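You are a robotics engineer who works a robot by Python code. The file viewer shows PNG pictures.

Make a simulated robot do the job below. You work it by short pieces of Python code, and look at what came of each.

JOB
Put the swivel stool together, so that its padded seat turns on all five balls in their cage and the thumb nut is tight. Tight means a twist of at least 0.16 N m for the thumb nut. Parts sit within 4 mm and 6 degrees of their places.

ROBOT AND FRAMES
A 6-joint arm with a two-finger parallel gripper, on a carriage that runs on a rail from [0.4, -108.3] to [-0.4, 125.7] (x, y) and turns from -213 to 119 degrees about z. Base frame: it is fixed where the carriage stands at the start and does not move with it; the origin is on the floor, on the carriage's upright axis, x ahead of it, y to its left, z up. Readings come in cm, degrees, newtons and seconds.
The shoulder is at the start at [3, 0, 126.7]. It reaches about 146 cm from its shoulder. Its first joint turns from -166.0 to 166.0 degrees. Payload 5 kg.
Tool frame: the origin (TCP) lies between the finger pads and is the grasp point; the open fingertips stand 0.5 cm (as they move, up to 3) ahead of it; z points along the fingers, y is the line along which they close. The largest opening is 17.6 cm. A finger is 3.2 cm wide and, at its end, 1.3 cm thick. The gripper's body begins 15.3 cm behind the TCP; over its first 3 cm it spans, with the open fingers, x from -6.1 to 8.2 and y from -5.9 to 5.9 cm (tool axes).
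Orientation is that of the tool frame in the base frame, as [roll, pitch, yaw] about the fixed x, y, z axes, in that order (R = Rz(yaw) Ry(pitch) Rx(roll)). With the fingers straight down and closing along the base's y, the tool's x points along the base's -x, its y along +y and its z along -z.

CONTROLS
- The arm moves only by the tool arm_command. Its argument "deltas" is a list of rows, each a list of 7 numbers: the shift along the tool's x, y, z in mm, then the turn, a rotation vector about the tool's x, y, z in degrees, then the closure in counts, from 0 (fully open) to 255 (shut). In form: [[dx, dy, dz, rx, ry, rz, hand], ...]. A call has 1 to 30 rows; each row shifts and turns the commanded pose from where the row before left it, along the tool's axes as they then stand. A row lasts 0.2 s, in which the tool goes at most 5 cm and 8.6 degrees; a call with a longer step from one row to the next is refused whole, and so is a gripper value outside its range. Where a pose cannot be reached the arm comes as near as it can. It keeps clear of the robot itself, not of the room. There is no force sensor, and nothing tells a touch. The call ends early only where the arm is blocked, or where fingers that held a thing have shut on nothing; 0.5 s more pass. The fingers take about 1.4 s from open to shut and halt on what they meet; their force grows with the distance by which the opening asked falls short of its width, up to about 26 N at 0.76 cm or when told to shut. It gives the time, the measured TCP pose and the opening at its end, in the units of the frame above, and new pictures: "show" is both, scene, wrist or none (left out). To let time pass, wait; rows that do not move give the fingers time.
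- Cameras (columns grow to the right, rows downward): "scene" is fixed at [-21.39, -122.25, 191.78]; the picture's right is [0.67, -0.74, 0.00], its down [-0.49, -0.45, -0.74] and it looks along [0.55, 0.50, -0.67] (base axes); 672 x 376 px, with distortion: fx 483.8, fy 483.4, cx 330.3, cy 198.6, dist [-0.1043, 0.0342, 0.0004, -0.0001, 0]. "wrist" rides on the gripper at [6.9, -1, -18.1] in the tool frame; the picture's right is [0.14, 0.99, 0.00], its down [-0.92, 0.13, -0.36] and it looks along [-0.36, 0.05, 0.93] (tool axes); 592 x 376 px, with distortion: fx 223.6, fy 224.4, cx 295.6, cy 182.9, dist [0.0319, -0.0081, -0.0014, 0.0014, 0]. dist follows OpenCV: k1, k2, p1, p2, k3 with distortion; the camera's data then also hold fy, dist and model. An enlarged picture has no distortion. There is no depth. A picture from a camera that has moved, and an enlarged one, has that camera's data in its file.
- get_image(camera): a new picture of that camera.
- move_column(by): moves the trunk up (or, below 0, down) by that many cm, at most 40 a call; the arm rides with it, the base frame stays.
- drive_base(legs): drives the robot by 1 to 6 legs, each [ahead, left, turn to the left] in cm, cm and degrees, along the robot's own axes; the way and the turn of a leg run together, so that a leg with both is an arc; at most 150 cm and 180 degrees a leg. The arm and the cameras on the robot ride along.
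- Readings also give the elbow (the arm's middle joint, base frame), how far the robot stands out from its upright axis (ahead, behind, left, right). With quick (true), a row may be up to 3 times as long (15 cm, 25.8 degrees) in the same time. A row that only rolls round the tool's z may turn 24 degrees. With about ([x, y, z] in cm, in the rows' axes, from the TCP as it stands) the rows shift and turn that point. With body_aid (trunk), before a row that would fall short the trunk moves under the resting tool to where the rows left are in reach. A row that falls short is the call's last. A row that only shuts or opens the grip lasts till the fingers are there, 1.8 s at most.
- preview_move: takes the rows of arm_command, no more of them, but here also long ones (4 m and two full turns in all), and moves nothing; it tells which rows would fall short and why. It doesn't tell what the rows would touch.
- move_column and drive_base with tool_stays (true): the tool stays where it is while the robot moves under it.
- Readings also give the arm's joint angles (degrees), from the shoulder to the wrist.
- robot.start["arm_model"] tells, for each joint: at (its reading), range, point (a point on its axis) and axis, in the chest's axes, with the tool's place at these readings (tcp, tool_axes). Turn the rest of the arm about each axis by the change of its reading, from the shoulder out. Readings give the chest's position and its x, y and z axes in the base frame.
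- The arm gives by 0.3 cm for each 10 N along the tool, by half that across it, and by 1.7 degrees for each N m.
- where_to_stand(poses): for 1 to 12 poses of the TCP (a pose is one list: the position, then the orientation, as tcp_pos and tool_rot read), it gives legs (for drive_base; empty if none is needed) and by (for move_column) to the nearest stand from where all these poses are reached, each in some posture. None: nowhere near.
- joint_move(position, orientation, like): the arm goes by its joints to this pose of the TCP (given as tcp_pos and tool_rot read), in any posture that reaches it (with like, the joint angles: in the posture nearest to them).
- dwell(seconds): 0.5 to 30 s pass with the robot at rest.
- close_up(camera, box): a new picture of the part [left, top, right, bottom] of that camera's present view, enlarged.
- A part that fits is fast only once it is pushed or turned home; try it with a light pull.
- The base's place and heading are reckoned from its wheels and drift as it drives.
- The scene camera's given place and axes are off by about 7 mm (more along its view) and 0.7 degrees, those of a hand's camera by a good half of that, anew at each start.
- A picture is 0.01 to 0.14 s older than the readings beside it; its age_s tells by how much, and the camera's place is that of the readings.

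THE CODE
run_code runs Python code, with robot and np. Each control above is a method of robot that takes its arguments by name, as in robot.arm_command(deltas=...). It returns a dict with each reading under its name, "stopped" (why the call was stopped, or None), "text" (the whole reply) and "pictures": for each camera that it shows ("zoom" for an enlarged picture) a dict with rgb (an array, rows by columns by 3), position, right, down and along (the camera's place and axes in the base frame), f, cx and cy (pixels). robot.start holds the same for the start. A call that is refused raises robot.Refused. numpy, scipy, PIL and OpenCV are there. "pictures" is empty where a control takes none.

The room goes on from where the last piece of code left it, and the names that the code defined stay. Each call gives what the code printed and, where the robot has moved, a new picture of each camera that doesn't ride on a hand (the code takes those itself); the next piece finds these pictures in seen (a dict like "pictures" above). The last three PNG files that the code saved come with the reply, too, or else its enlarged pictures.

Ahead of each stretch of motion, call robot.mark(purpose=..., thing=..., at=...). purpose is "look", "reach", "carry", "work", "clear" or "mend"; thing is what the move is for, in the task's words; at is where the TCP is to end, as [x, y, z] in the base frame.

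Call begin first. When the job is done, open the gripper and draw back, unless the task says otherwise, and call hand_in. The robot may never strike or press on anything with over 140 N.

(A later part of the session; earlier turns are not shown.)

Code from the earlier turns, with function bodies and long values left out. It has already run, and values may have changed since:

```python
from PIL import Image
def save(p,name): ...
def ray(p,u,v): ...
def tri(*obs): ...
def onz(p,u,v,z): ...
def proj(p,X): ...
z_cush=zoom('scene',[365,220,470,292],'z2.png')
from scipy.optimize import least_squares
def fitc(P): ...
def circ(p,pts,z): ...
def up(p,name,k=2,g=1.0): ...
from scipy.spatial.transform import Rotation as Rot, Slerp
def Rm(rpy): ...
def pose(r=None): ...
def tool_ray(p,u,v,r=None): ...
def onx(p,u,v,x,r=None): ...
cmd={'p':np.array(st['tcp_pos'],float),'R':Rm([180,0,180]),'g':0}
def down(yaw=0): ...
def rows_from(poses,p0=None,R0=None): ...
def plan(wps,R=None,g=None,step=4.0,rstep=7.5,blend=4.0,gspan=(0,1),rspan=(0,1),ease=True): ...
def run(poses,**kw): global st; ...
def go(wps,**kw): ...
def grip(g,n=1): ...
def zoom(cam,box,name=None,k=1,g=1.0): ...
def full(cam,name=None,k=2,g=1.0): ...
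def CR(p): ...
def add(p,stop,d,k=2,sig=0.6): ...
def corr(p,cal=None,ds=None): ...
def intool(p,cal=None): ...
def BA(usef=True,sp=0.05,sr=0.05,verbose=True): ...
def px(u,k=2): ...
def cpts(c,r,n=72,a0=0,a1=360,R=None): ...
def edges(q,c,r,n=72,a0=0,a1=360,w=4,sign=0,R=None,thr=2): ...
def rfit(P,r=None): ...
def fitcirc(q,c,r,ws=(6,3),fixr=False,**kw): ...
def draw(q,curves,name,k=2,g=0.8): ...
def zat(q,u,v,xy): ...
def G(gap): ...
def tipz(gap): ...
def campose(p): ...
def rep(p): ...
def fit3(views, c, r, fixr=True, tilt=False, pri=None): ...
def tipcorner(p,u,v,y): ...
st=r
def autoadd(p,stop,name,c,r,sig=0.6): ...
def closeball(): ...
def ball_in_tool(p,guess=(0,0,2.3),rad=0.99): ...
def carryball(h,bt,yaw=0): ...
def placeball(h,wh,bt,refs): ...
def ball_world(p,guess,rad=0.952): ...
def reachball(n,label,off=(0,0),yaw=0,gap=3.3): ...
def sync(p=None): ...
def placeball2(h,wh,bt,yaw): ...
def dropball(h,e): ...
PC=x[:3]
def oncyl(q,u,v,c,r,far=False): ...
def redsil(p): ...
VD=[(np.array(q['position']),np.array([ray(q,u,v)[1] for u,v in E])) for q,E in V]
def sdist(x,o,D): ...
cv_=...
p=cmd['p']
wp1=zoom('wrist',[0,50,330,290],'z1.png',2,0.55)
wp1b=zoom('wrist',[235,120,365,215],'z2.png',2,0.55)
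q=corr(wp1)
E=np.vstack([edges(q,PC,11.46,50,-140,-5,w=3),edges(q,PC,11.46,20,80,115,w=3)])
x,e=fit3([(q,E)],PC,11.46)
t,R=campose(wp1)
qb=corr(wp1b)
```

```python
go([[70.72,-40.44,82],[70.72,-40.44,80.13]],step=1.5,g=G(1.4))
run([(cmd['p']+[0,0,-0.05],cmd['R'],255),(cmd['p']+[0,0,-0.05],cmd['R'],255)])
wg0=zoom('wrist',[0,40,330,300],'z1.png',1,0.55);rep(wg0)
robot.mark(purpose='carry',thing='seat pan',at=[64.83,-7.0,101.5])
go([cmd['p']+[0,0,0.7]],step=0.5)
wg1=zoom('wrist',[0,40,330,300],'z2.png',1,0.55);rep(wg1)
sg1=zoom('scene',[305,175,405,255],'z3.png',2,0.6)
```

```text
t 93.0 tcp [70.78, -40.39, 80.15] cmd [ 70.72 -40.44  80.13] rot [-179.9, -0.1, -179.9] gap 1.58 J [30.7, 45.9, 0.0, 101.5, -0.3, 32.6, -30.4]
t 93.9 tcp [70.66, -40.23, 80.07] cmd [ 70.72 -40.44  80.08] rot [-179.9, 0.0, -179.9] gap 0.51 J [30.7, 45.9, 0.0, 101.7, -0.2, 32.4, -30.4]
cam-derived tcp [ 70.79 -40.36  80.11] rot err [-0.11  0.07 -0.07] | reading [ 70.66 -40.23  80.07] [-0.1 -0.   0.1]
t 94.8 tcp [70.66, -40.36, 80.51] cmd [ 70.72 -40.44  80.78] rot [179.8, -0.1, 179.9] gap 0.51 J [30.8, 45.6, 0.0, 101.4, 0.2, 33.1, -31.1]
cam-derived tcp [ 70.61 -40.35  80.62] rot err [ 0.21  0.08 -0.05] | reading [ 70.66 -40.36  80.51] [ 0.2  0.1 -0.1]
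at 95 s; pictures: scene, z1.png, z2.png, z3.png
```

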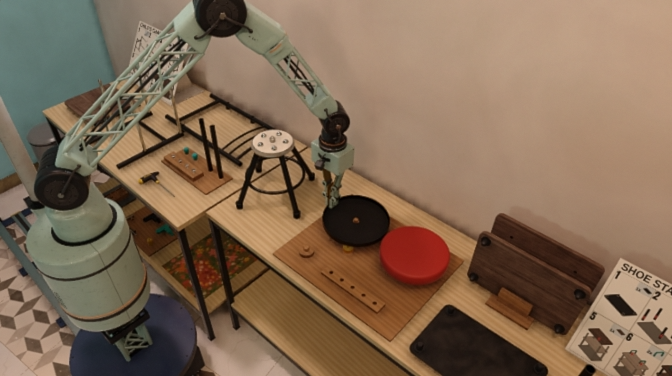

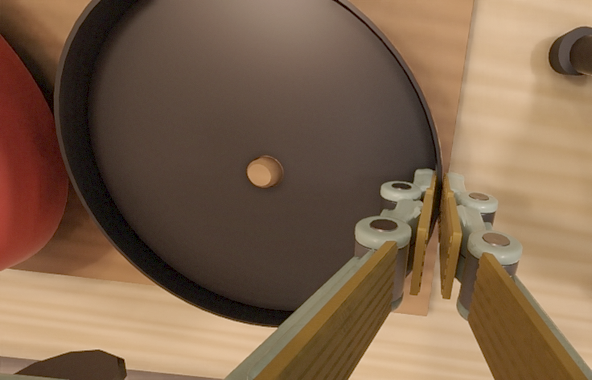

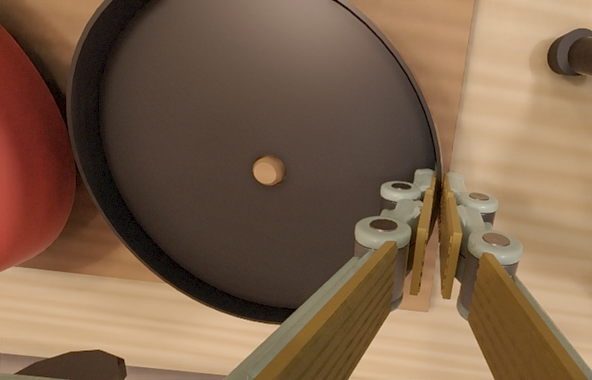

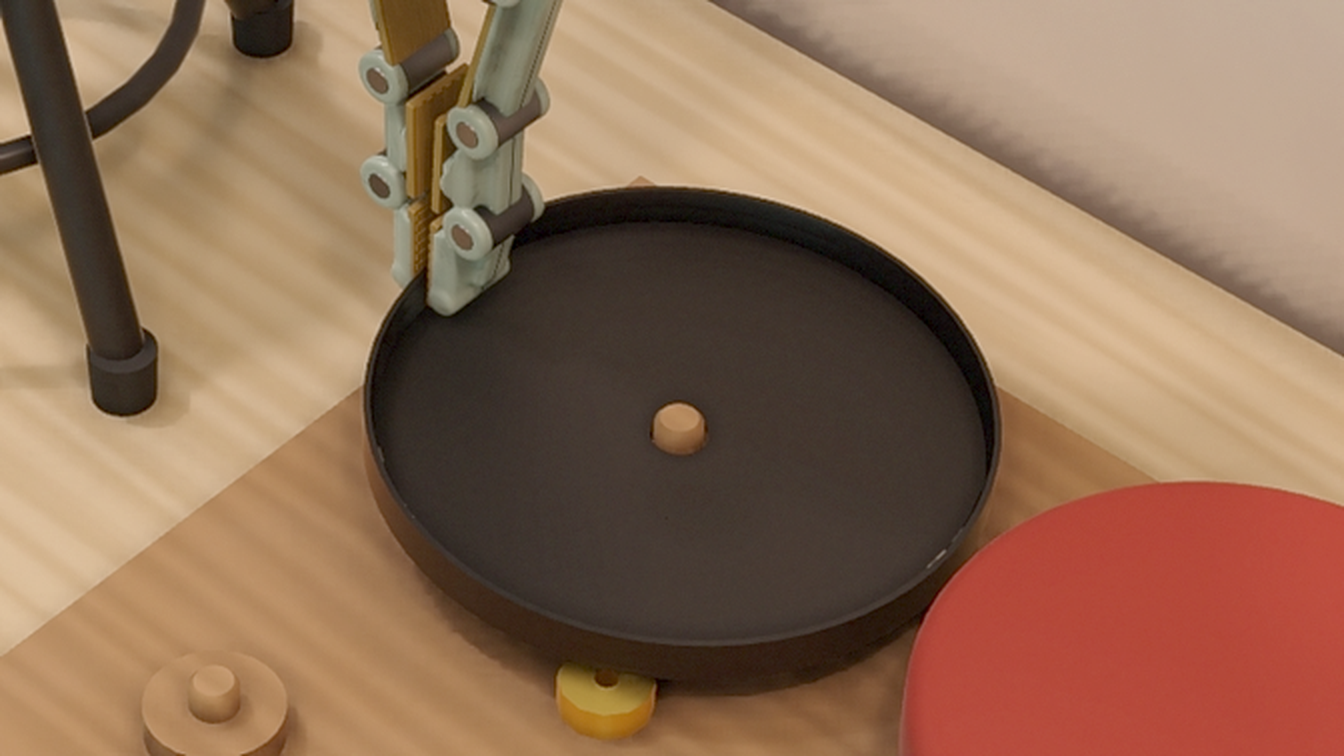

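```python
def panfit(w,s,x0,wr=((-150,-10),(85,135)),sr=((-35,65),(110,125)),show=True):
    x=np.array(x0,float);qw=corr(w);qs=corr(s) if s is not None else None
    for ww in (14,6,3):
        R=Rot.from_rotvec([x[4],x[5],0],degrees=True).as_matrix();V=[]
        for q,rr in ((qw,wr),(qs,sr)):
            if q is None: continue
            Es=[edges(q,x[:3],11.46,max(5,(b-a)//3),a,b,w=ww,R=R,sign=1) for a,b in rr];V.append((q,np.vstack([E for E in Es if len(E)])))
        x,e=fit3(V,x[:3],11.46,tilt=True)
    R=Rot.from_rotvec([x[4],x[5],0],degrees=True).as_matrix()
    if show:
        draw(qw,[cpts(x[:3],11.46,120,R=R),cpts(x[:3]-1.55*R[:,2],1.07,30,R=R)],'z1.png',k=1,g=0.55)
        if qs is not None: draw(qs,[cpts(x[:3],11.46,120,R=R),cpts(x[:3]-1.55*R[:,2],1.07,30,R=R)],'z2.png',k=2,g=0.55)
    print('pan',x,e);return x
xp=panfit(wg0,None,[*PC,11.46,0,0],show=False)
xp=panfit(wg1,sg1,[*PC,11.46,2,0],show=False)
go([cmd['p']+[0,0,0.8]],step=0.5)
wg2=zoom('wrist',[0,40,330,300]);rep(wg2);sg2=zoom('scene',[305,175,405,255])
xp=panfit(wg2,sg2,xp+[0,0,0.3,0,2,0])
```

```text
pan [ 70.77 -51.62  78.58  11.46   0.36  -0.95] 0.014
pan [ 70.85 -51.56  78.73  11.46   2.13  -0.01] 0.026
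t 96.0 tcp [70.74, -40.37, 81.61] cmd [ 70.72 -40.44  81.58] rot [179.6, 0.0, 179.9] gap 0.56 J [30.9, 45.0, 0.0, 101.1, 0.5, 34.2, -31.3]
cam-derived tcp [ 70.74 -40.31  81.61] rot err [ 0.43  0.12 -0.08] | reading [ 70.74 -40.37  81.61] [ 0.4 -0.  -0.1]
pan [ 70.74 -51.58  79.08  11.46   5.56   0.06] 0.003
at 96 s; pictures: scene, z1.png, z2.png
```

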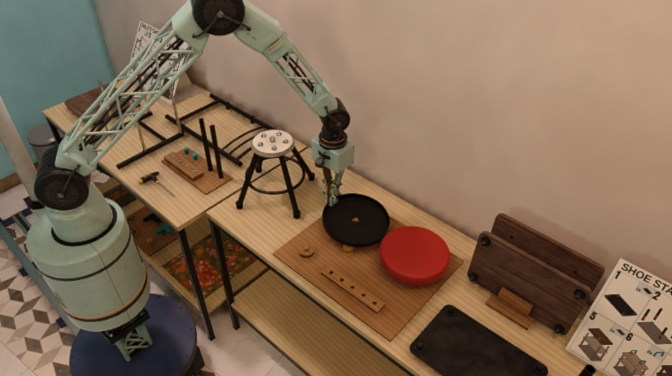

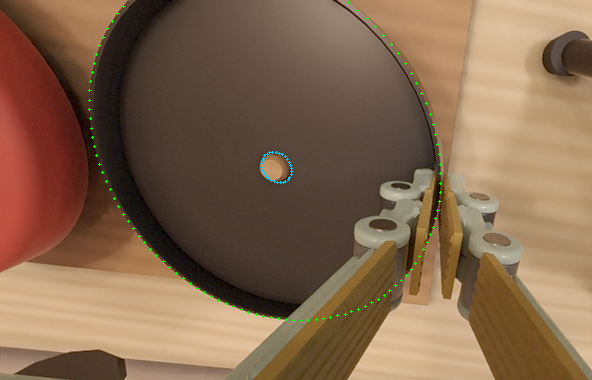

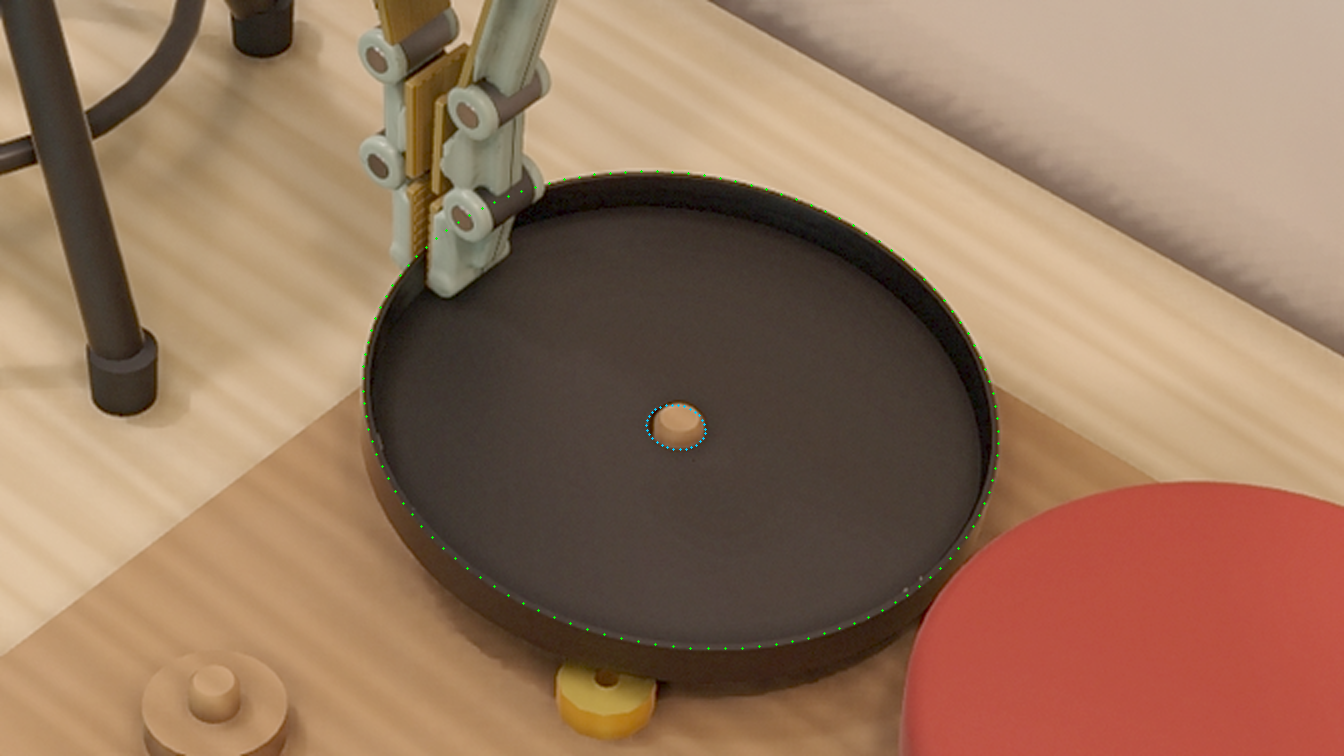

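```python
def about(pt,rv,shift=(0,0,0),n=3,g=None):
    pt=np.array(pt,float);out=[]
    for u in np.arange(1,n+1)/n:
        Q=Rot.from_rotvec(np.array(rv,float)*u,degrees=True).as_matrix()
        out.append((pt+Q@(cmd['p']-pt)+u*np.array(shift,float),Q@cmd['R'],cmd['g'] if g is None else cmd['g']+(g-cmd['g'])*u))
    return out
run(about(cmd['p']+[0,0,-2.6],[-2.5,0,0],n=3))
wg3=zoom('wrist',[0,40,330,300]);rep(wg3);sg3=zoom('scene',[305,175,405,255])
xp=panfit(wg3,sg3,xp+[0,0,0.2,0,-1,0])
```

```text
t 96.8 tcp [70.71, -40.25, 81.42] cmd [ 70.72 -40.33  81.58] rot [-177.7, 0.2, -179.8] gap 0.58 J [29.8, 44.5, 0.0, 102.7, -3.9, 31.5, -26.8]
cam-derived tcp [ 70.79 -40.18  81.44] rot err [ 0.07 -0.27  0.17] | reading [ 70.71 -40.25  81.42] [ 0.2 -0.2  0.2]
pan [ 70.77 -51.56  79.06  11.46   5.26  -0.49] 0.002
at 97 s; pictures: scene, z1.png, z2.png
```

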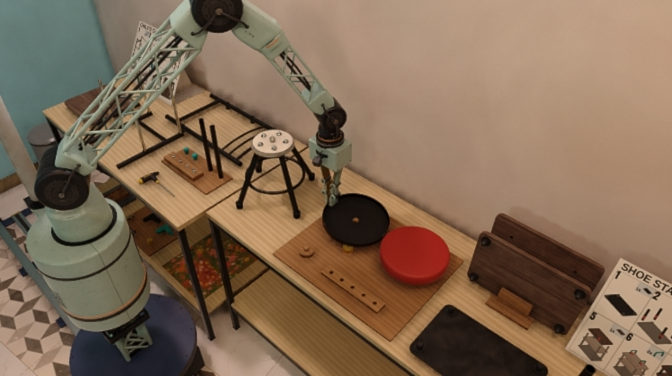

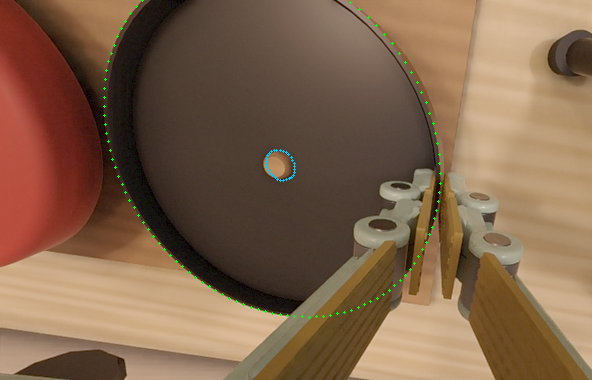

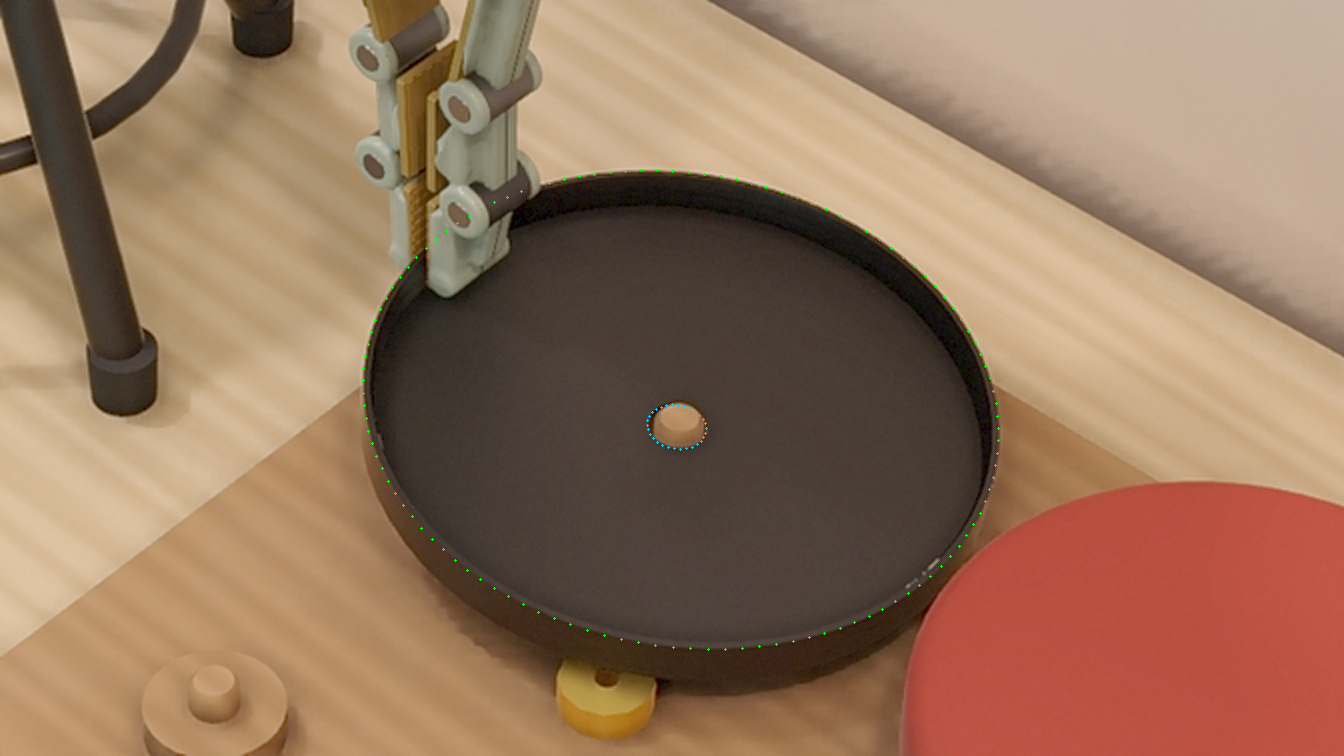

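```python
robot.mark(purpose='mend',thing='seat pan back on its peg',at=[70.72,-40.4,80.1])
go([[70.72,-40.4,80.12]],R=down(0),step=0.6)
run([(cmd['p']+[0,0,0.3],cmd['R'],G(1.6))])
AM=robot.start['arm_model']
def fk(J,all=False):
    ch=np.array(st['chest position']);pts=[np.array(p,float) for p in AM['point']]+[np.array(AM['tcp'],float)];ax=[np.array(a,float) for a in AM['axis']];R=np.array(AM['tool_axes']).T
    for i in range(7):
        if i==2: continue
        Q=Rot.from_rotvec(ax[i]/np.linalg.norm(ax[i])*(J[i]-AM['at'][i]),degrees=True).as_matrix();o=pts[i].copy()
        for k in range(i+1,8): pts[k]=o+Q@(pts[k]-o)
        for k in range(i+1,7): ax[k]=Q@ax[k]
        R=Q@R
    return ([p+ch for p in pts],R) if all else (pts[7]+ch,R)
def ik(p,R,J0):
    def f(x):
        t,Q=fk(np.insert(x,2,0));return np.r_[t-p,30*Rot.from_matrix(Q@R.T).as_rotvec()]
    S=least_squares(f,np.delete(np.array(J0,float),2));return np.insert(S.x,2,0),np.linalg.norm(S.fun)
def side(head,th,yup=1):
    h,t=np.radians([head,th]);z=np.array([np.cos(h)*np.cos(t),np.sin(h)*np.cos(t),-np.sin(t)]);y=yup*np.array([np.cos(h)*np.sin(t),np.sin(h)*np.sin(t),np.cos(t)])
    return np.stack([np.cross(y,z),y,z],1)
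print(fk(st['joint angles'])[0])
for yup in (1,-1):
    J=st['joint angles'];print('yup',yup,np.degrees(Rot.from_matrix(side(5,13.5,yup)@down(0).T).magnitude()))
    for i,(p,R,g) in enumerate(plan([[70.7,-40.4,90],[55,-53,92],[54,-53,82]],R=side(5,13.5,yup),rspan=(0.1,0.9))):
        J,e=ik(p,R,J)
        if i%5==0: print(p,J,round(e,2))
    for p,R in (([60,-52.5,78],side(5,13.5,yup)),([60,-52.5,90],side(5,0,yup)),([57.3,-25.9,100],side(45,0,yup)),([60,-75.5,79],side(0,13,yup))):
        J,e=ik(np.array(p),R,J);print('  ',p,J,round(e,2),fk(J,True)[0][5])
sg4=zoom('scene',[305,175,405,255],'z3.png',1,0.6)
```

```text
t 98.0 tcp [70.69, -40.21, 80.19] cmd [ 70.72 -40.4   80.12] rot [-179.9, 0.0, -179.5] gap 0.52 J [30.7, 45.8, 0.0, 101.7, -0.1, 32.4, -31.0]
t 98.7 tcp [70.69, -40.24, 80.31] cmd [ 70.72 -40.4   80.42] rot [-180.0, 0.0, -179.9] gap 1.59 J [30.7, 45.6, 0.0, 101.8, -0.1, 32.5, -30.7]
[ 70.7  -40.28  80.48]
yup 1 109.24003210466157
[ 70.72 -40.4   81.2 ] [ 30.79  45.19   0.   101.52   0.    33.31 -30.8 ] 0.0
[ 69.2  -41.61  89.81] [ 39.5   38.64   0.   104.94  30.16  36.9  -48.41] 0.0
[ 61.73 -47.6   91.14] [ 56.79  40.07   0.   114.52  70.88  47.24 -76.59] 0.0
[ 54.87 -52.9   89.41] [ 69.96  49.29   0.   122.79  94.84  67.38 -88.48] 0.0
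[ 54. -53.  82.] [ 71.42  60.3    0.   124.91 104.73  77.77 -95.18] 0.0
   [60, -52.5, 78] [ 65.88  64.15   0.   121.11 110.23  78.27 -95.08] 0.0 [ 27.74 -55.32  85.77]
   [60, -52.5, 90] [ 66.7   60.11   0.   123.25 108.26  91.05 -93.2 ] 0.0 [ 26.83 -55.4   90.  ]
   [57.3, -25.9, 100] [ 58.09  50.13   0.   128.68  76.91  90.27 -88.85] 0.0 [ 33.75 -49.44 100.  ]
   [60, -75.5, 79] [ 71.97  66.78   0.    96.42 103.57  72.39 -73.24] 0.0 [ 27.55 -75.5   86.49]
yup -1 115.91442442209879
[ 70.72 -40.4   81.16] [ 30.79  45.22   0.   101.52   0.    33.28 -30.8 ] 0.0
[ 69.53 -41.34  89.55] [ 31.45  34.79   0.   114.43  -3.71  14.03 -43.88] 0.0
[ 62.5  -46.98  91.04] [ 45.14  33.51   0.   133.27 -32.34 -30.59 -53.25] 0.0
[ 55.48 -52.51  90.67] [ 65.69  44.98   0.   134.13 -60.43 -64.92 -78.53] 0.0
[ 54.05 -53.    82.46] [ 71.38  59.85   0.   125.08 -75.29 -77.7  -94.91] 0.0
   [60, -52.5, 78] [ 65.89  64.15   0.   121.13 -69.78 -78.27 -95.09] 0.0 [ 27.74 -55.33  85.77]
   [60, -52.5, 90] [ 66.71  60.11   0.   123.27 -71.75 -91.05 -93.21] 0.0 [ 26.83 -55.41  90.  ]
   [57.3, -25.9, 100] [  58.1    50.13    0.    128.69 -103.1   -90.26  -88.85] 0.0 [ 33.76 -49.45 100.  ]
   [60, -75.5, 79] [ 71.97  66.78   0.    96.44 -76.43 -72.39 -73.26] 0.0 [ 27.55 -75.5   86.49]
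at 99 s; pictures: scene, z3.png
```

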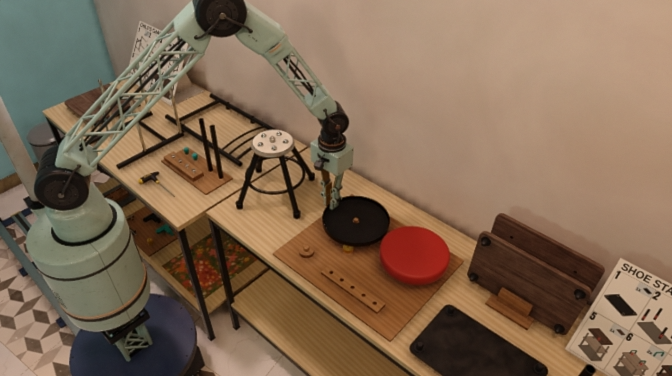

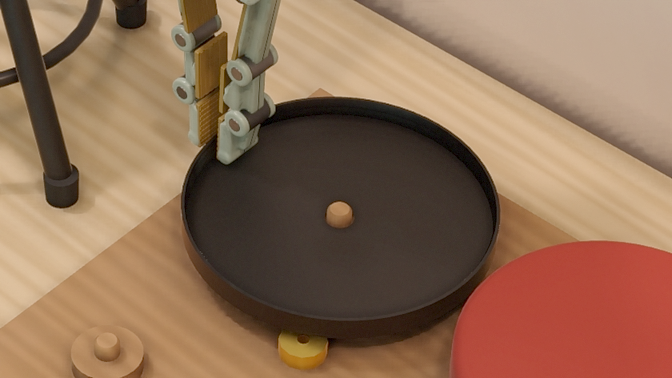

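```python
def sidepose(c,r,zt,head,th,gap):
    R=side(head,th);h=np.radians(head);tip=np.array([c[0]-r*np.cos(h),c[1]-r*np.sin(h),zt])
    return tip-tipz(gap)*R[:,2]+gap/2*R[:,1],R
Tg,Rg=sidepose(PC,7.75,76.12,5,13.5,3.8);Tp,_=sidepose(PC,13.0,77.0,5,13.5,3.8);print(Tg,Tp)
robot.mark(purpose='reach',thing='seat pan edge',at=[float(x) for x in Tg])
ps=plan([[70.72,-40.4,89],[Tp[0]+1,Tp[1],90],Tp],R=Rg,rspan=(0.12,0.88),g=G(3.8),gspan=(0.2,0.6),blend=7)
print(len(ps),robot.preview_move(deltas=rows_from(ps))['text'])
run(ps)
ws1=full('wrist','z1.png',2,0.6);rep(ws1)
ss1=zoom('scene',[215,185,385,295],'z2.png',2,0.7)
```

```text
[ 60.64 -52.44  78.65] [ 55.41 -52.9   79.53]
22 every row is in reach
t 103.5 tcp [55.42, -52.71, 79.33] cmd [ 55.41 -52.9   79.53] rot [103.3, 0.0, 95.2] gap 3.89 J [70.2, 62.9, 0.0, 123.3, 106.0, 78.4, -96.2]
cam-derived tcp [ 55.46 -52.95  79.48] rot err [ 0.01 -0.31  0.13] | reading [ 55.42 -52.71  79.33] [ 0.02 -0.2   0.2 ]
at 104 s; pictures: scene, z1.png, z2.png
```

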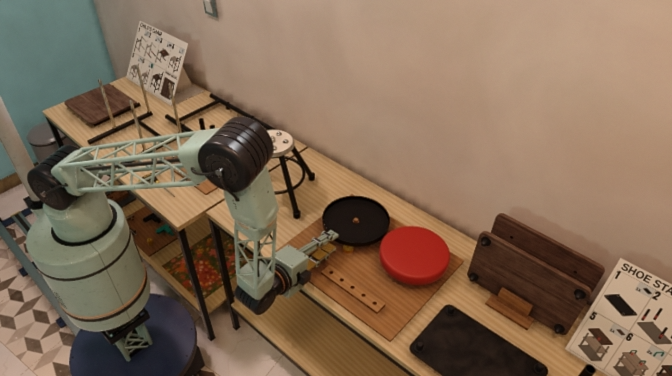

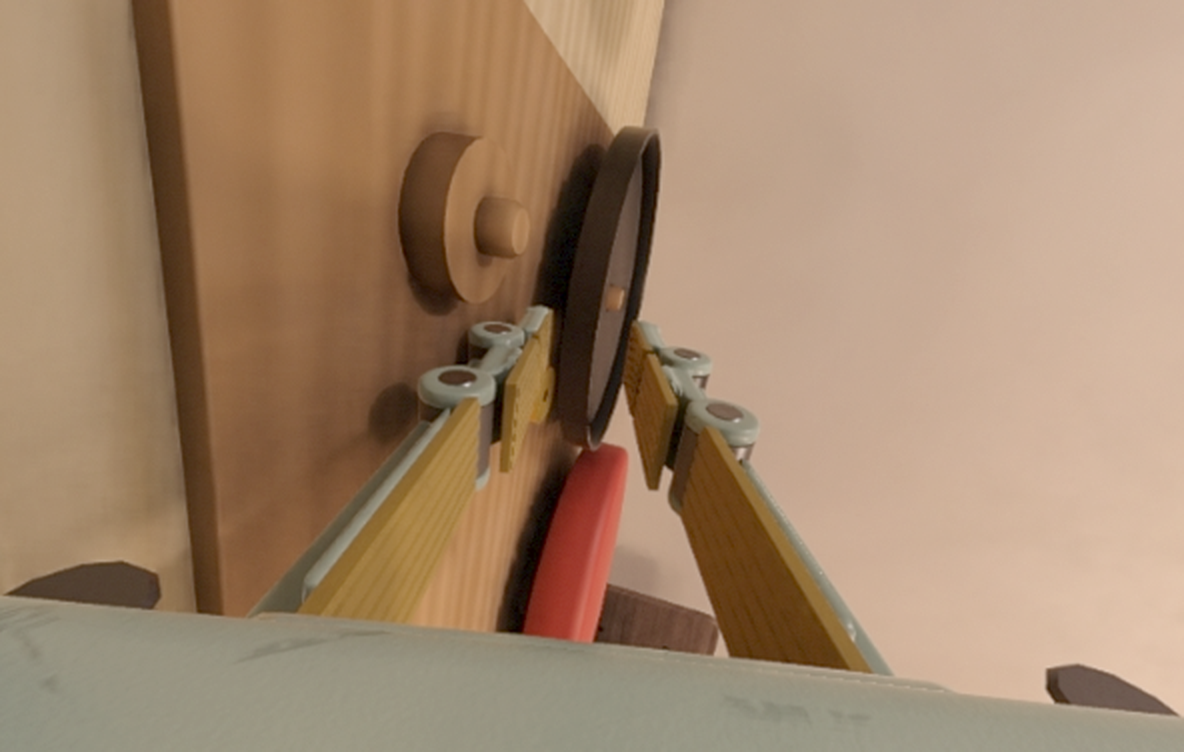

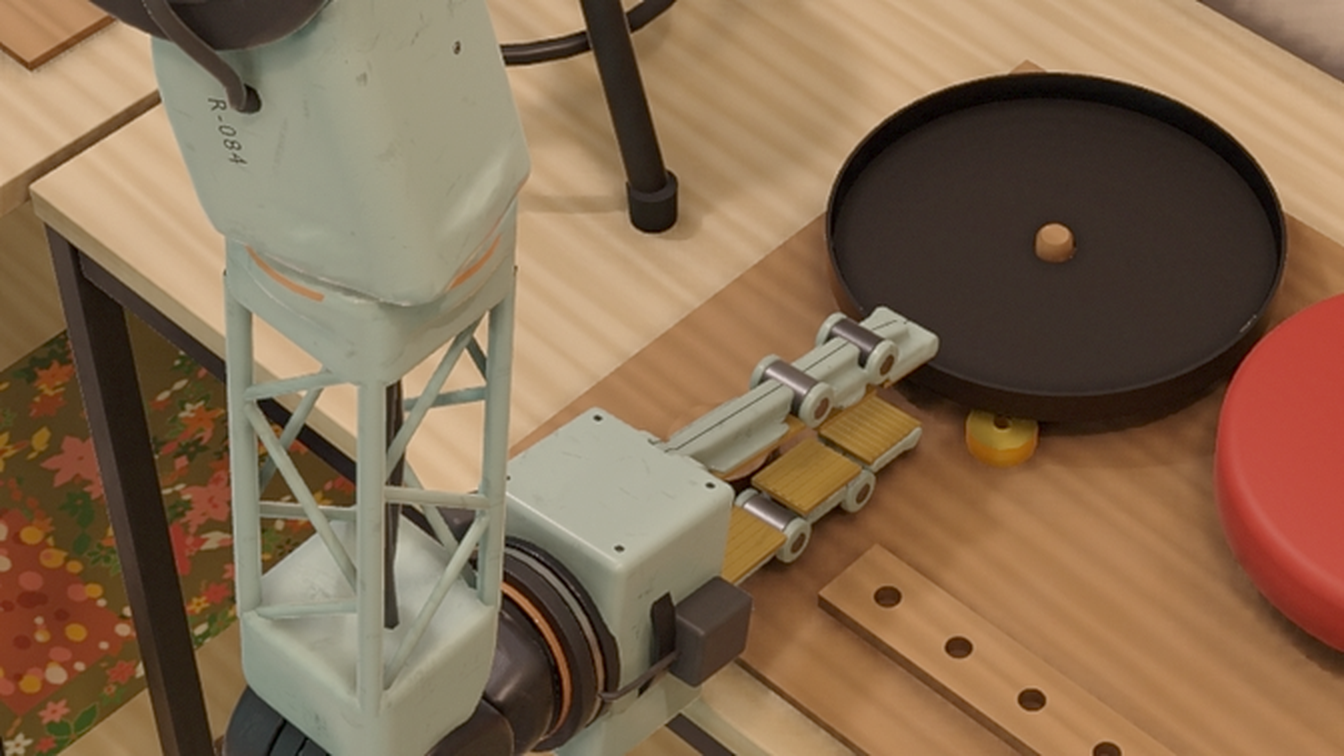

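```python
ws1a=zoom('wrist',[200,55,400,235]);q=corr(ws1a)
line=lambda a,b,n=40:np.linspace(np.array(a,float),np.array(b,float),n)
draw(q,[cpts(PC,11.46,150),cpts(PC-[0,0,1.82],11.46,150),cpts([50.8,-47.62,74.57],2.3,50),cpts([50.8,-47.62,76.05],2.3,50)],'z1.png',k=2,g=0.55)
ws1b=zoom('wrist',[230,210,370,325]);q2=corr(ws1b)
draw(q2,[cpts([70.9,-75.5,80.6],10.2,150),cpts([70.9,-75.5,76.7],10.8,150),cpts([70.9,-75.5,74.57],11,150)],'z2.png',k=2,g=0.55)
for f in ('z1.png','z2.png'): Image.open(f).rotate(90,expand=True).save(f)
```

```text
at 104 s; pictures: z1.png, z2.png
```

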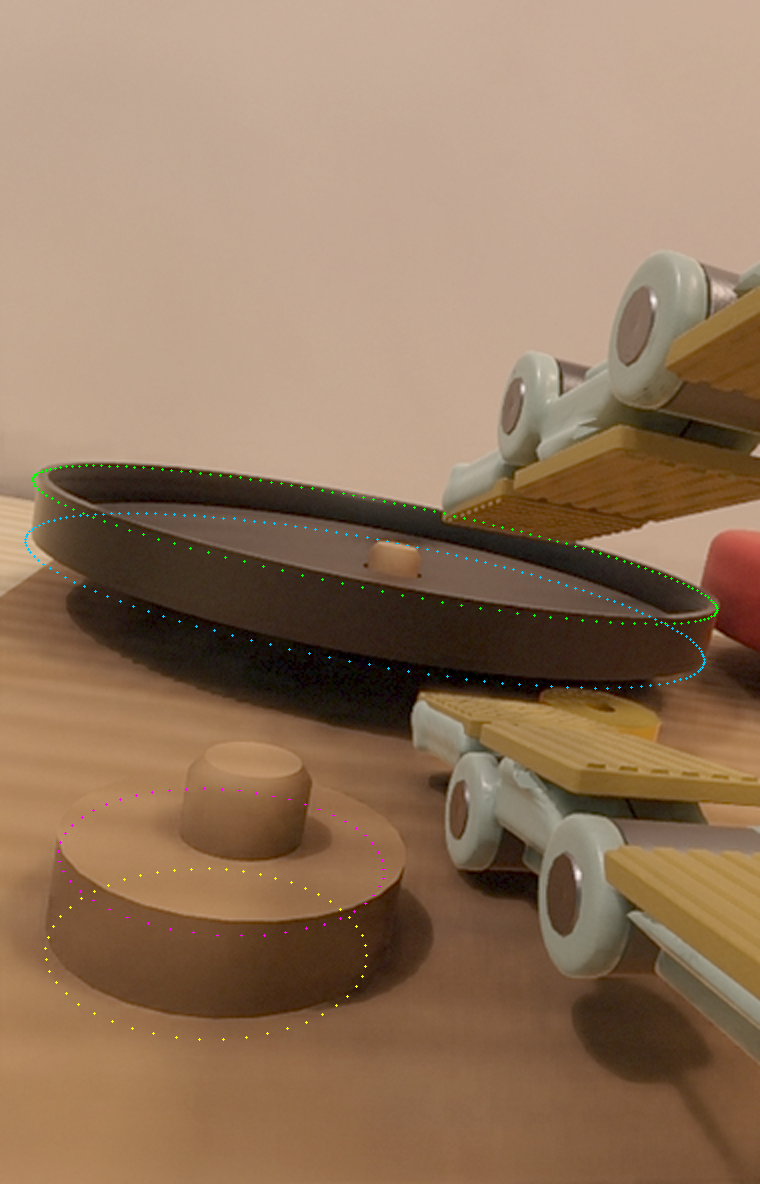

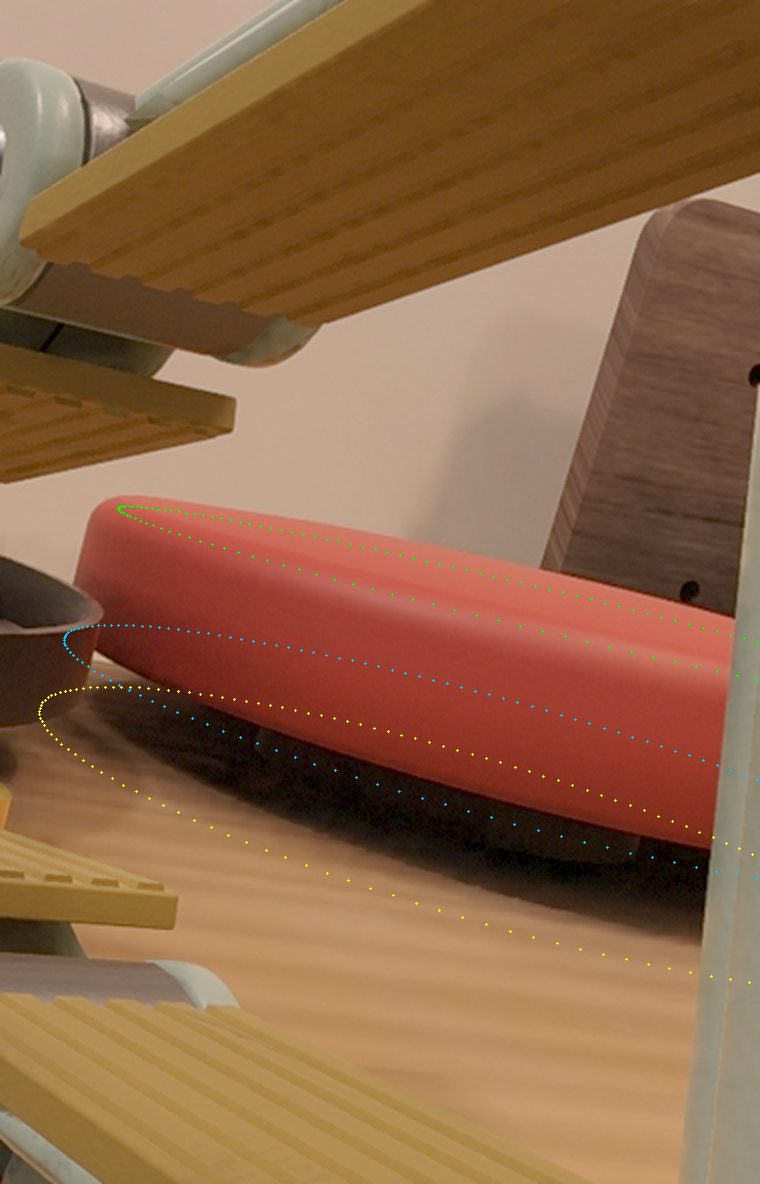

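```python
PC2=PC+[0,-0.1,0]
Ta,_=sidepose(PC2,12.0,76.36,5,13.5,3.8);Tg,_=sidepose(PC2,7.75,76.34,5,13.5,3.8)
go([Ta,Tg],step=1.2,blend=0.6)
ws2=zoom('wrist',[200,20,400,280]);rep(ws2);q=corr(ws2)
draw(q,[cpts(PC,11.46,150),cpts(PC-[0,0,1.8],11.46,150)],'z1.png',k=2,g=0.55)
ws2b=zoom('wrist',[235,125,365,235],'z3.png',2,0.55)
for f in ('z1.png','z3.png'): Image.open(f).rotate(90,expand=True).crop((0,250,760,950)).save(f)
ss2=zoom('scene',[280,185,400,285],'z2.png',2,0.7)
```

```text
t 105.3 tcp [60.61, -52.52, 78.93] cmd [ 60.64 -52.54  78.87] rot [103.6, 0.1, 95.2] gap 3.89 J [65.4, 63.1, 0.0, 121.1, 110.4, 77.8, -94.2]
cam-derived tcp [ 60.65 -52.65  79.12] rot err [-0.14  0.11  0.17] | reading [ 60.61 -52.52  78.93] [-0.11  0.09  0.2 ]
at 105 s; pictures: scene, z1.png, z3.png, z2.png
```

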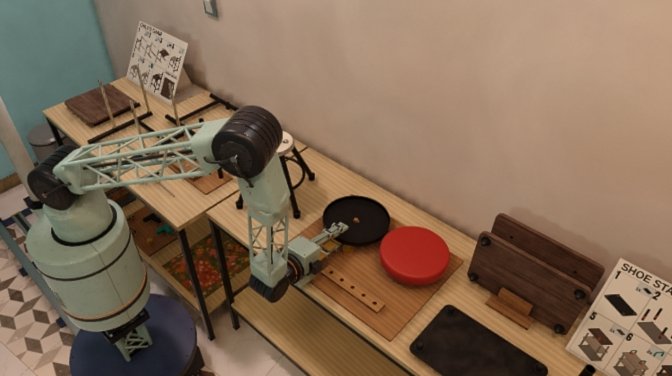

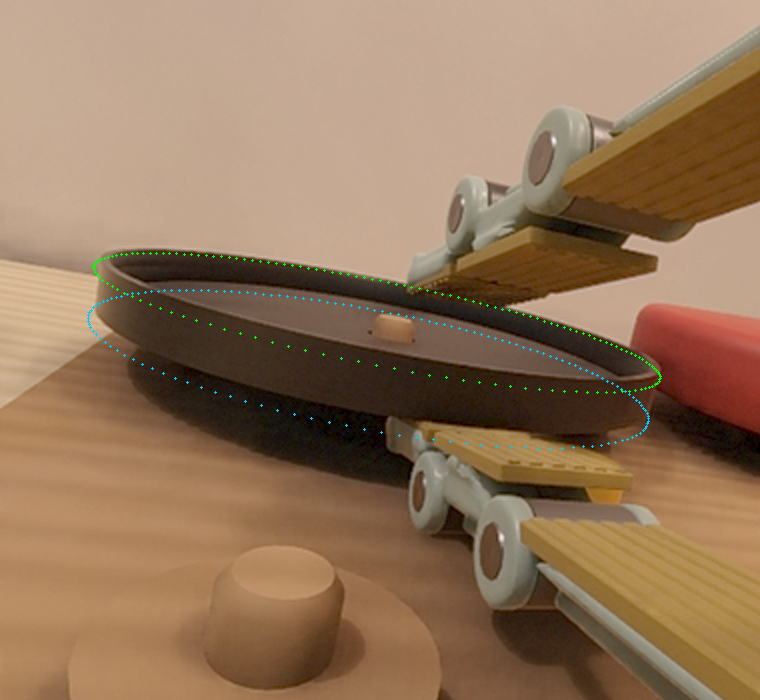

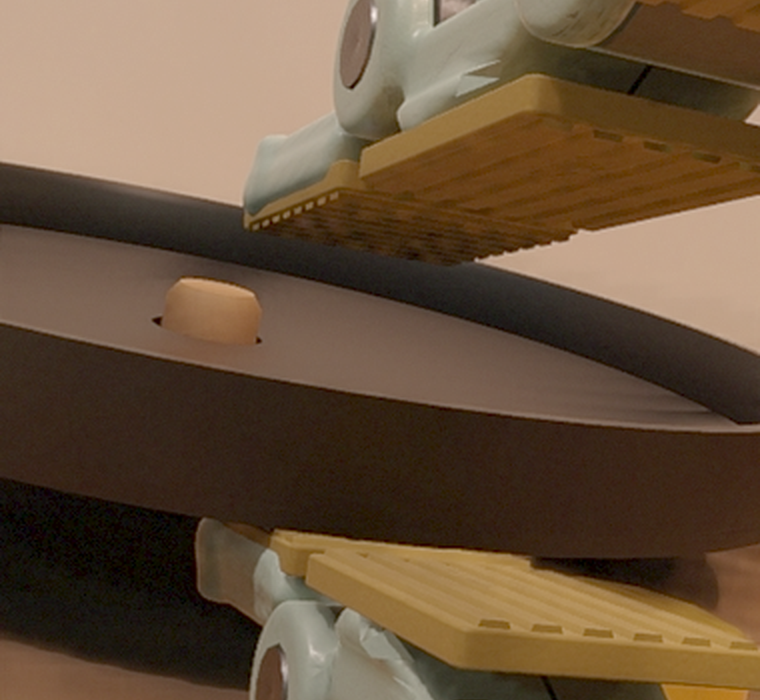

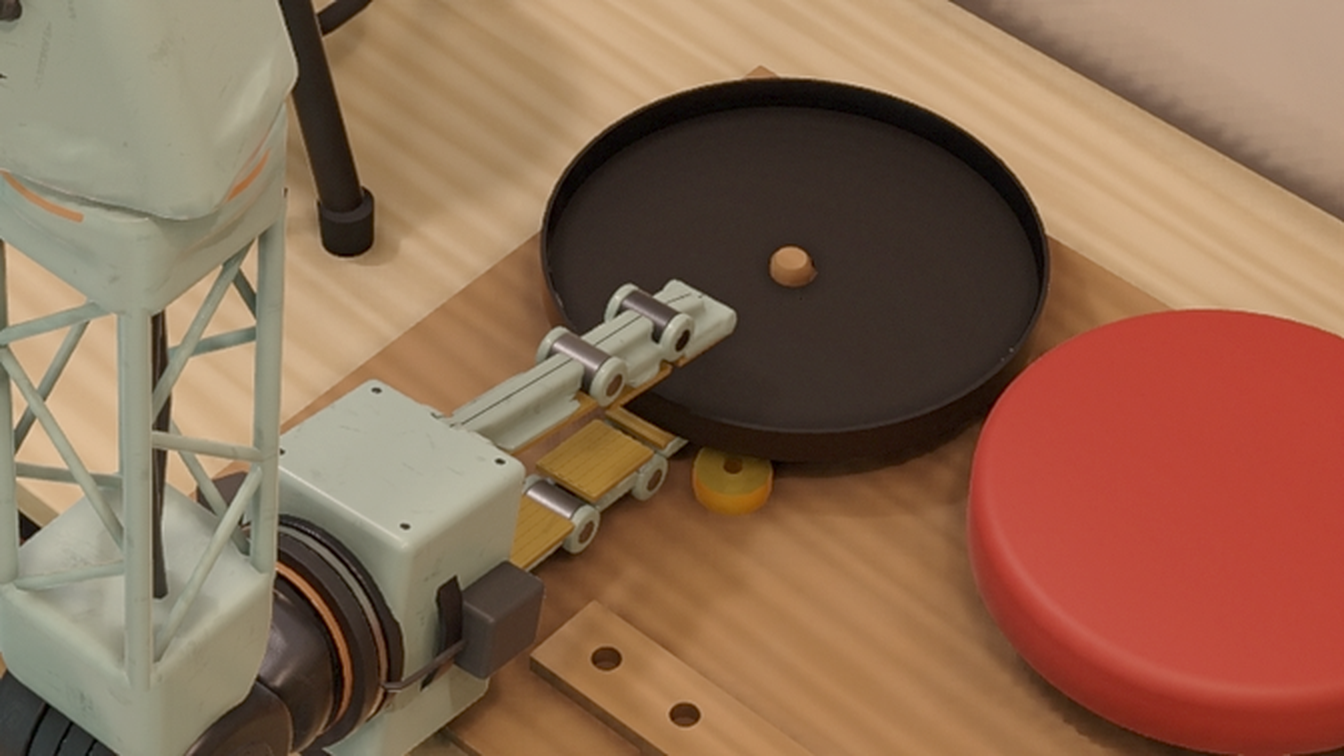

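```python
ps=[]
for u in np.linspace(0.2,1,5):
    th=13.5+(6.5-13.5)*u;ze=77.2+(78.5-77.2)*u;gap=3.8+(2.2-3.8)*u
    T_,R_=sidepose(PC2,7.75,ze-3.7*np.sin(np.radians(th)),5,th,gap);ps.append((T_,R_,G(gap)))
ps.append((T_,R_,G(2.2)));ps.append((T_,R_,255))
run(ps)
def sideview(name,box=(200,20,400,280),curves=(),crop=(0,300,760,900)):
    w=zoom('wrist',box);rep(w);draw(corr(w),curves,name,k=2,g=0.55);Image.open(name).rotate(90,expand=True).crop(crop).save(name);return w
ws3=sideview('z1.png')
if 1.5<st['finger_gap']<2.1:
    robot.mark(purpose='carry',thing='seat pan',at=[57.3,-25.8,99.2])
    run(about(PC+[0,0,-1.2],[0,-3,0],shift=[0,0,1.0],n=4))
    ws4=sideview('z2.png')
    ss4=zoom('scene',[305,175,405,260],'z3.png',2,0.6)
```

```text
t 107.1 tcp [60.24, -52.41, 79.33] cmd [ 60.35 -52.57  79.5 ] rot [97.3, 0.2, 95.1] gap 1.62 J [66.2, 66.2, 0.0, 120.1, 109.3, 84.9, -96.3]
cam-derived tcp [ 60.26 -52.64  79.37] rot err [-0.3   0.59  0.06] | reading [ 60.24 -52.41  79.33] [-0.27  0.78  0.1 ]
t 108.3 tcp [60.27, -52.59, 79.71] cmd [ 60.26 -52.57  79.95] rot [94.1, 0.4, 95.3] gap 1.62 J [66.4, 67.5, 0.0, 119.3, 108.7, 88.1, -96.9]
cam-derived tcp [ 60.39 -52.46  79.85] rot err [-0.1   0.46  0.26] | reading [ 60.27 -52.59  79.71] [-0.19  0.57  0.3 ]
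at 108 s; pictures: scene, z1.png, z2.png, z3.png
```

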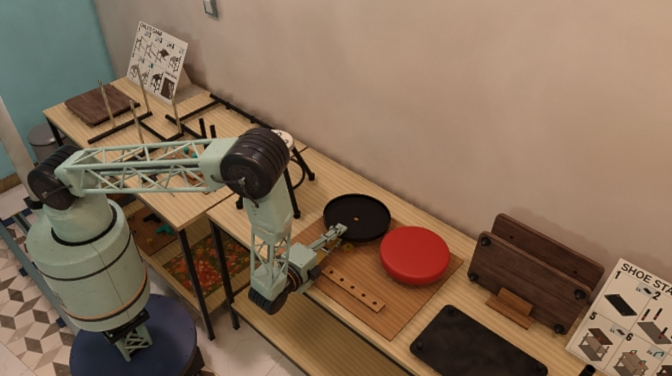

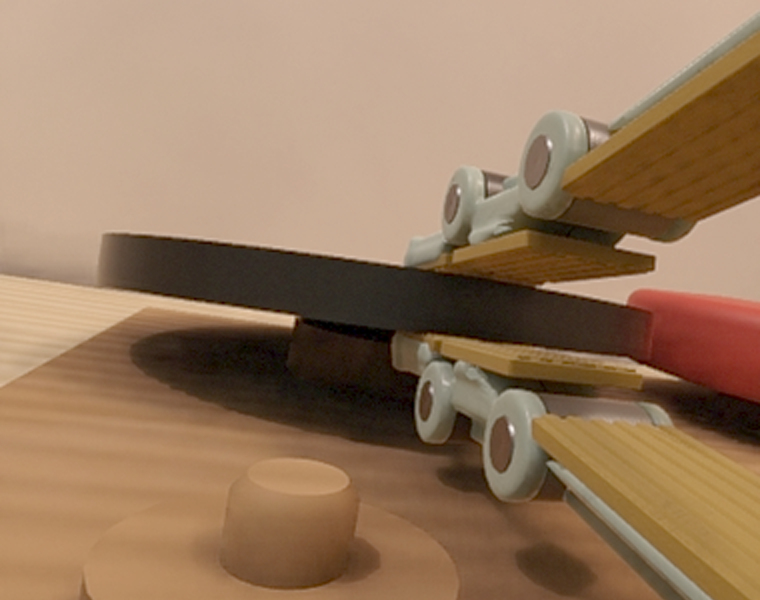

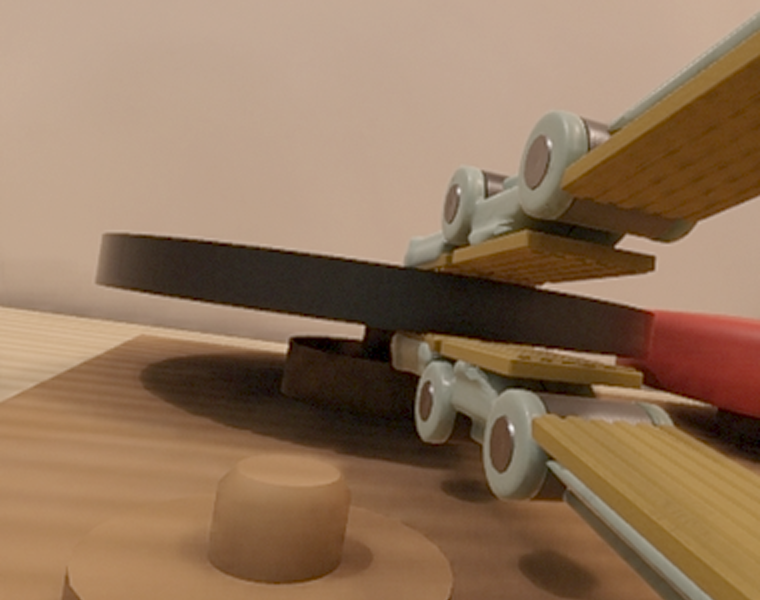

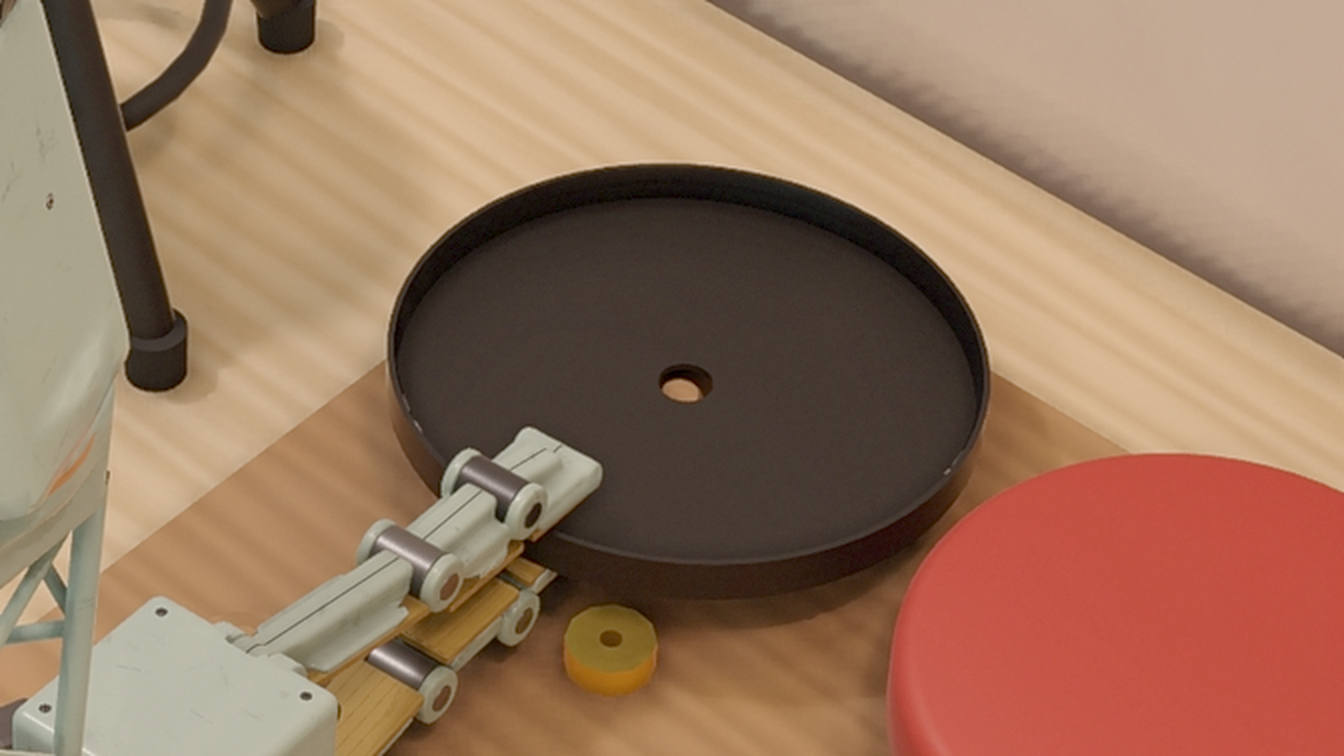

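```python
SP=np.array([64.83,-18.28,96.4]);sc=dict(robot.start['pictures']['scene']);sc['cam']='scene';sc=corr(sc)
print(proj(sc,SP+[0,0,3]))
for hd in (20,25,30,35,70,80):
    T_,R_=sidepose(SP,7.75,98.3,hd,0,1.62);J,e=ik(T_,R_,st['joint angles']);P=fk(J,True)[0]
    print(hd,J,round(e,2),P[3],P[5],proj(sc,np.array([P[3],P[4],P[5]])).round().tolist())
ws4b=ws4
qs=corr(ss4);t,R=campose(ws4);x0=[*(t+R@[0,0.85,10.6]),11.46,0,4]
Rr=Rot.from_rotvec([0,4,0],degrees=True).as_matrix()
E=edges(qs,x0[:3],11.46,50,-40,115,w=8,R=Rr,sign=1);print(fit3([(qs,E)],x0[:3],11.46,tilt=True),x0)
```

```text
[[272.02 136.18]]
20 [  58.2    53.66    0.    151.45  100.71   94.98 -114.65] 0.0 [ 32.   -46.79 143.61] [ 23.62 -33.28  99.11] [[234.0, 81.0], [233.0, 140.0], [199.0, 221.0]]
25 [  59.02   52.18    0.    146.98   95.64   91.96 -109.07] 0.0 [ 30.85 -46.42 145.02] [ 25.08 -36.81  99.11] [[228.0, 77.0], [234.0, 138.0], [211.0, 224.0]]
30 [  59.31   51.27    0.    142.45   90.67   90.16 -103.72] 0.0 [ 30.32 -46.05 145.87] [ 26.85 -40.2   99.11] [[224.0, 73.0], [237.0, 136.0], [224.0, 227.0]]
35 [ 59.17  50.83   0.   137.88  85.88  89.37 -98.69] 0.0 [ 30.28 -45.73 146.29] [ 28.9  -43.43  99.11] [[223.0, 71.0], [241.0, 134.0], [237.0, 229.0]]
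70 [ 51.77  55.26   0.   105.54  59.67  99.97 -73.51] 0.0 [ 37.64 -44.   142.06] [ 49.83 -59.49  99.11] [[247.0, 74.0], [290.0, 124.0], [333.0, 218.0]]
80 [ 48.57  57.84   0.    96.36  54.32 105.75 -69.3 ] 0.0 [ 41.   -43.08 139.51] [ 57.21 -61.47  99.11] [[257.0, 78.0], [304.0, 121.0], [355.0, 208.0]]
(array([ 71.04, -51.67,  80.11,  11.46,  -0.59,   2.82]), 0.005) [np.float64(70.97861105149391), np.float64(-51.48982230723227), np.float64(79.96440050277918), 11.46, 0, 4]
at 108 s; pictures: none, as the robot has not moved
```

```python
Tf,Rf=sidepose(SP,7.8,100.3,29,0,1.62);p=cmd['p']
ps=plan([[p[0],p[1],88],[57,-43,105.5],[Tf[0],Tf[1],105.5],Tf],R=Rf,rspan=(0.05,0.7),blend=6,step=3.0)
print(len(ps),robot.preview_move(deltas=rows_from(ps))['text'])
J=st['joint angles'];mx=0
for p_,R_,g_ in ps: J,e=ik(p_,R_,J);mx=max(mx,J[3])
print(mx);assert mx<146
run(ps)
sh1=zoom('scene',[228,105,318,165],'z3.png',2,0.6)
wh1=sideview('z1.png',box=(200,40,400,260),curves=[cpts(SP,7.5,80),cpts(SP+[0,0,3.08],0.3,10)])
```

```text
19 every row is in reach
144.18771604319014
t 112.5 tcp [55.59, -23.34, 101.19] cmd [ 55.55 -23.42 101.11] rot [90.5, 0.0, 119.0] gap 1.62 J [59.4, 48.5, 0.0, 143.8, 91.6, 89.7, -102.3]
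cam-derived tcp [ 55.66 -23.43 101.26] rot err [-0.35  0.57  0.21] | reading [ 55.59 -23.34 101.19] [-0.24  0.44 -0.  ]
at 112 s; pictures: scene, z3.png, z1.png
```

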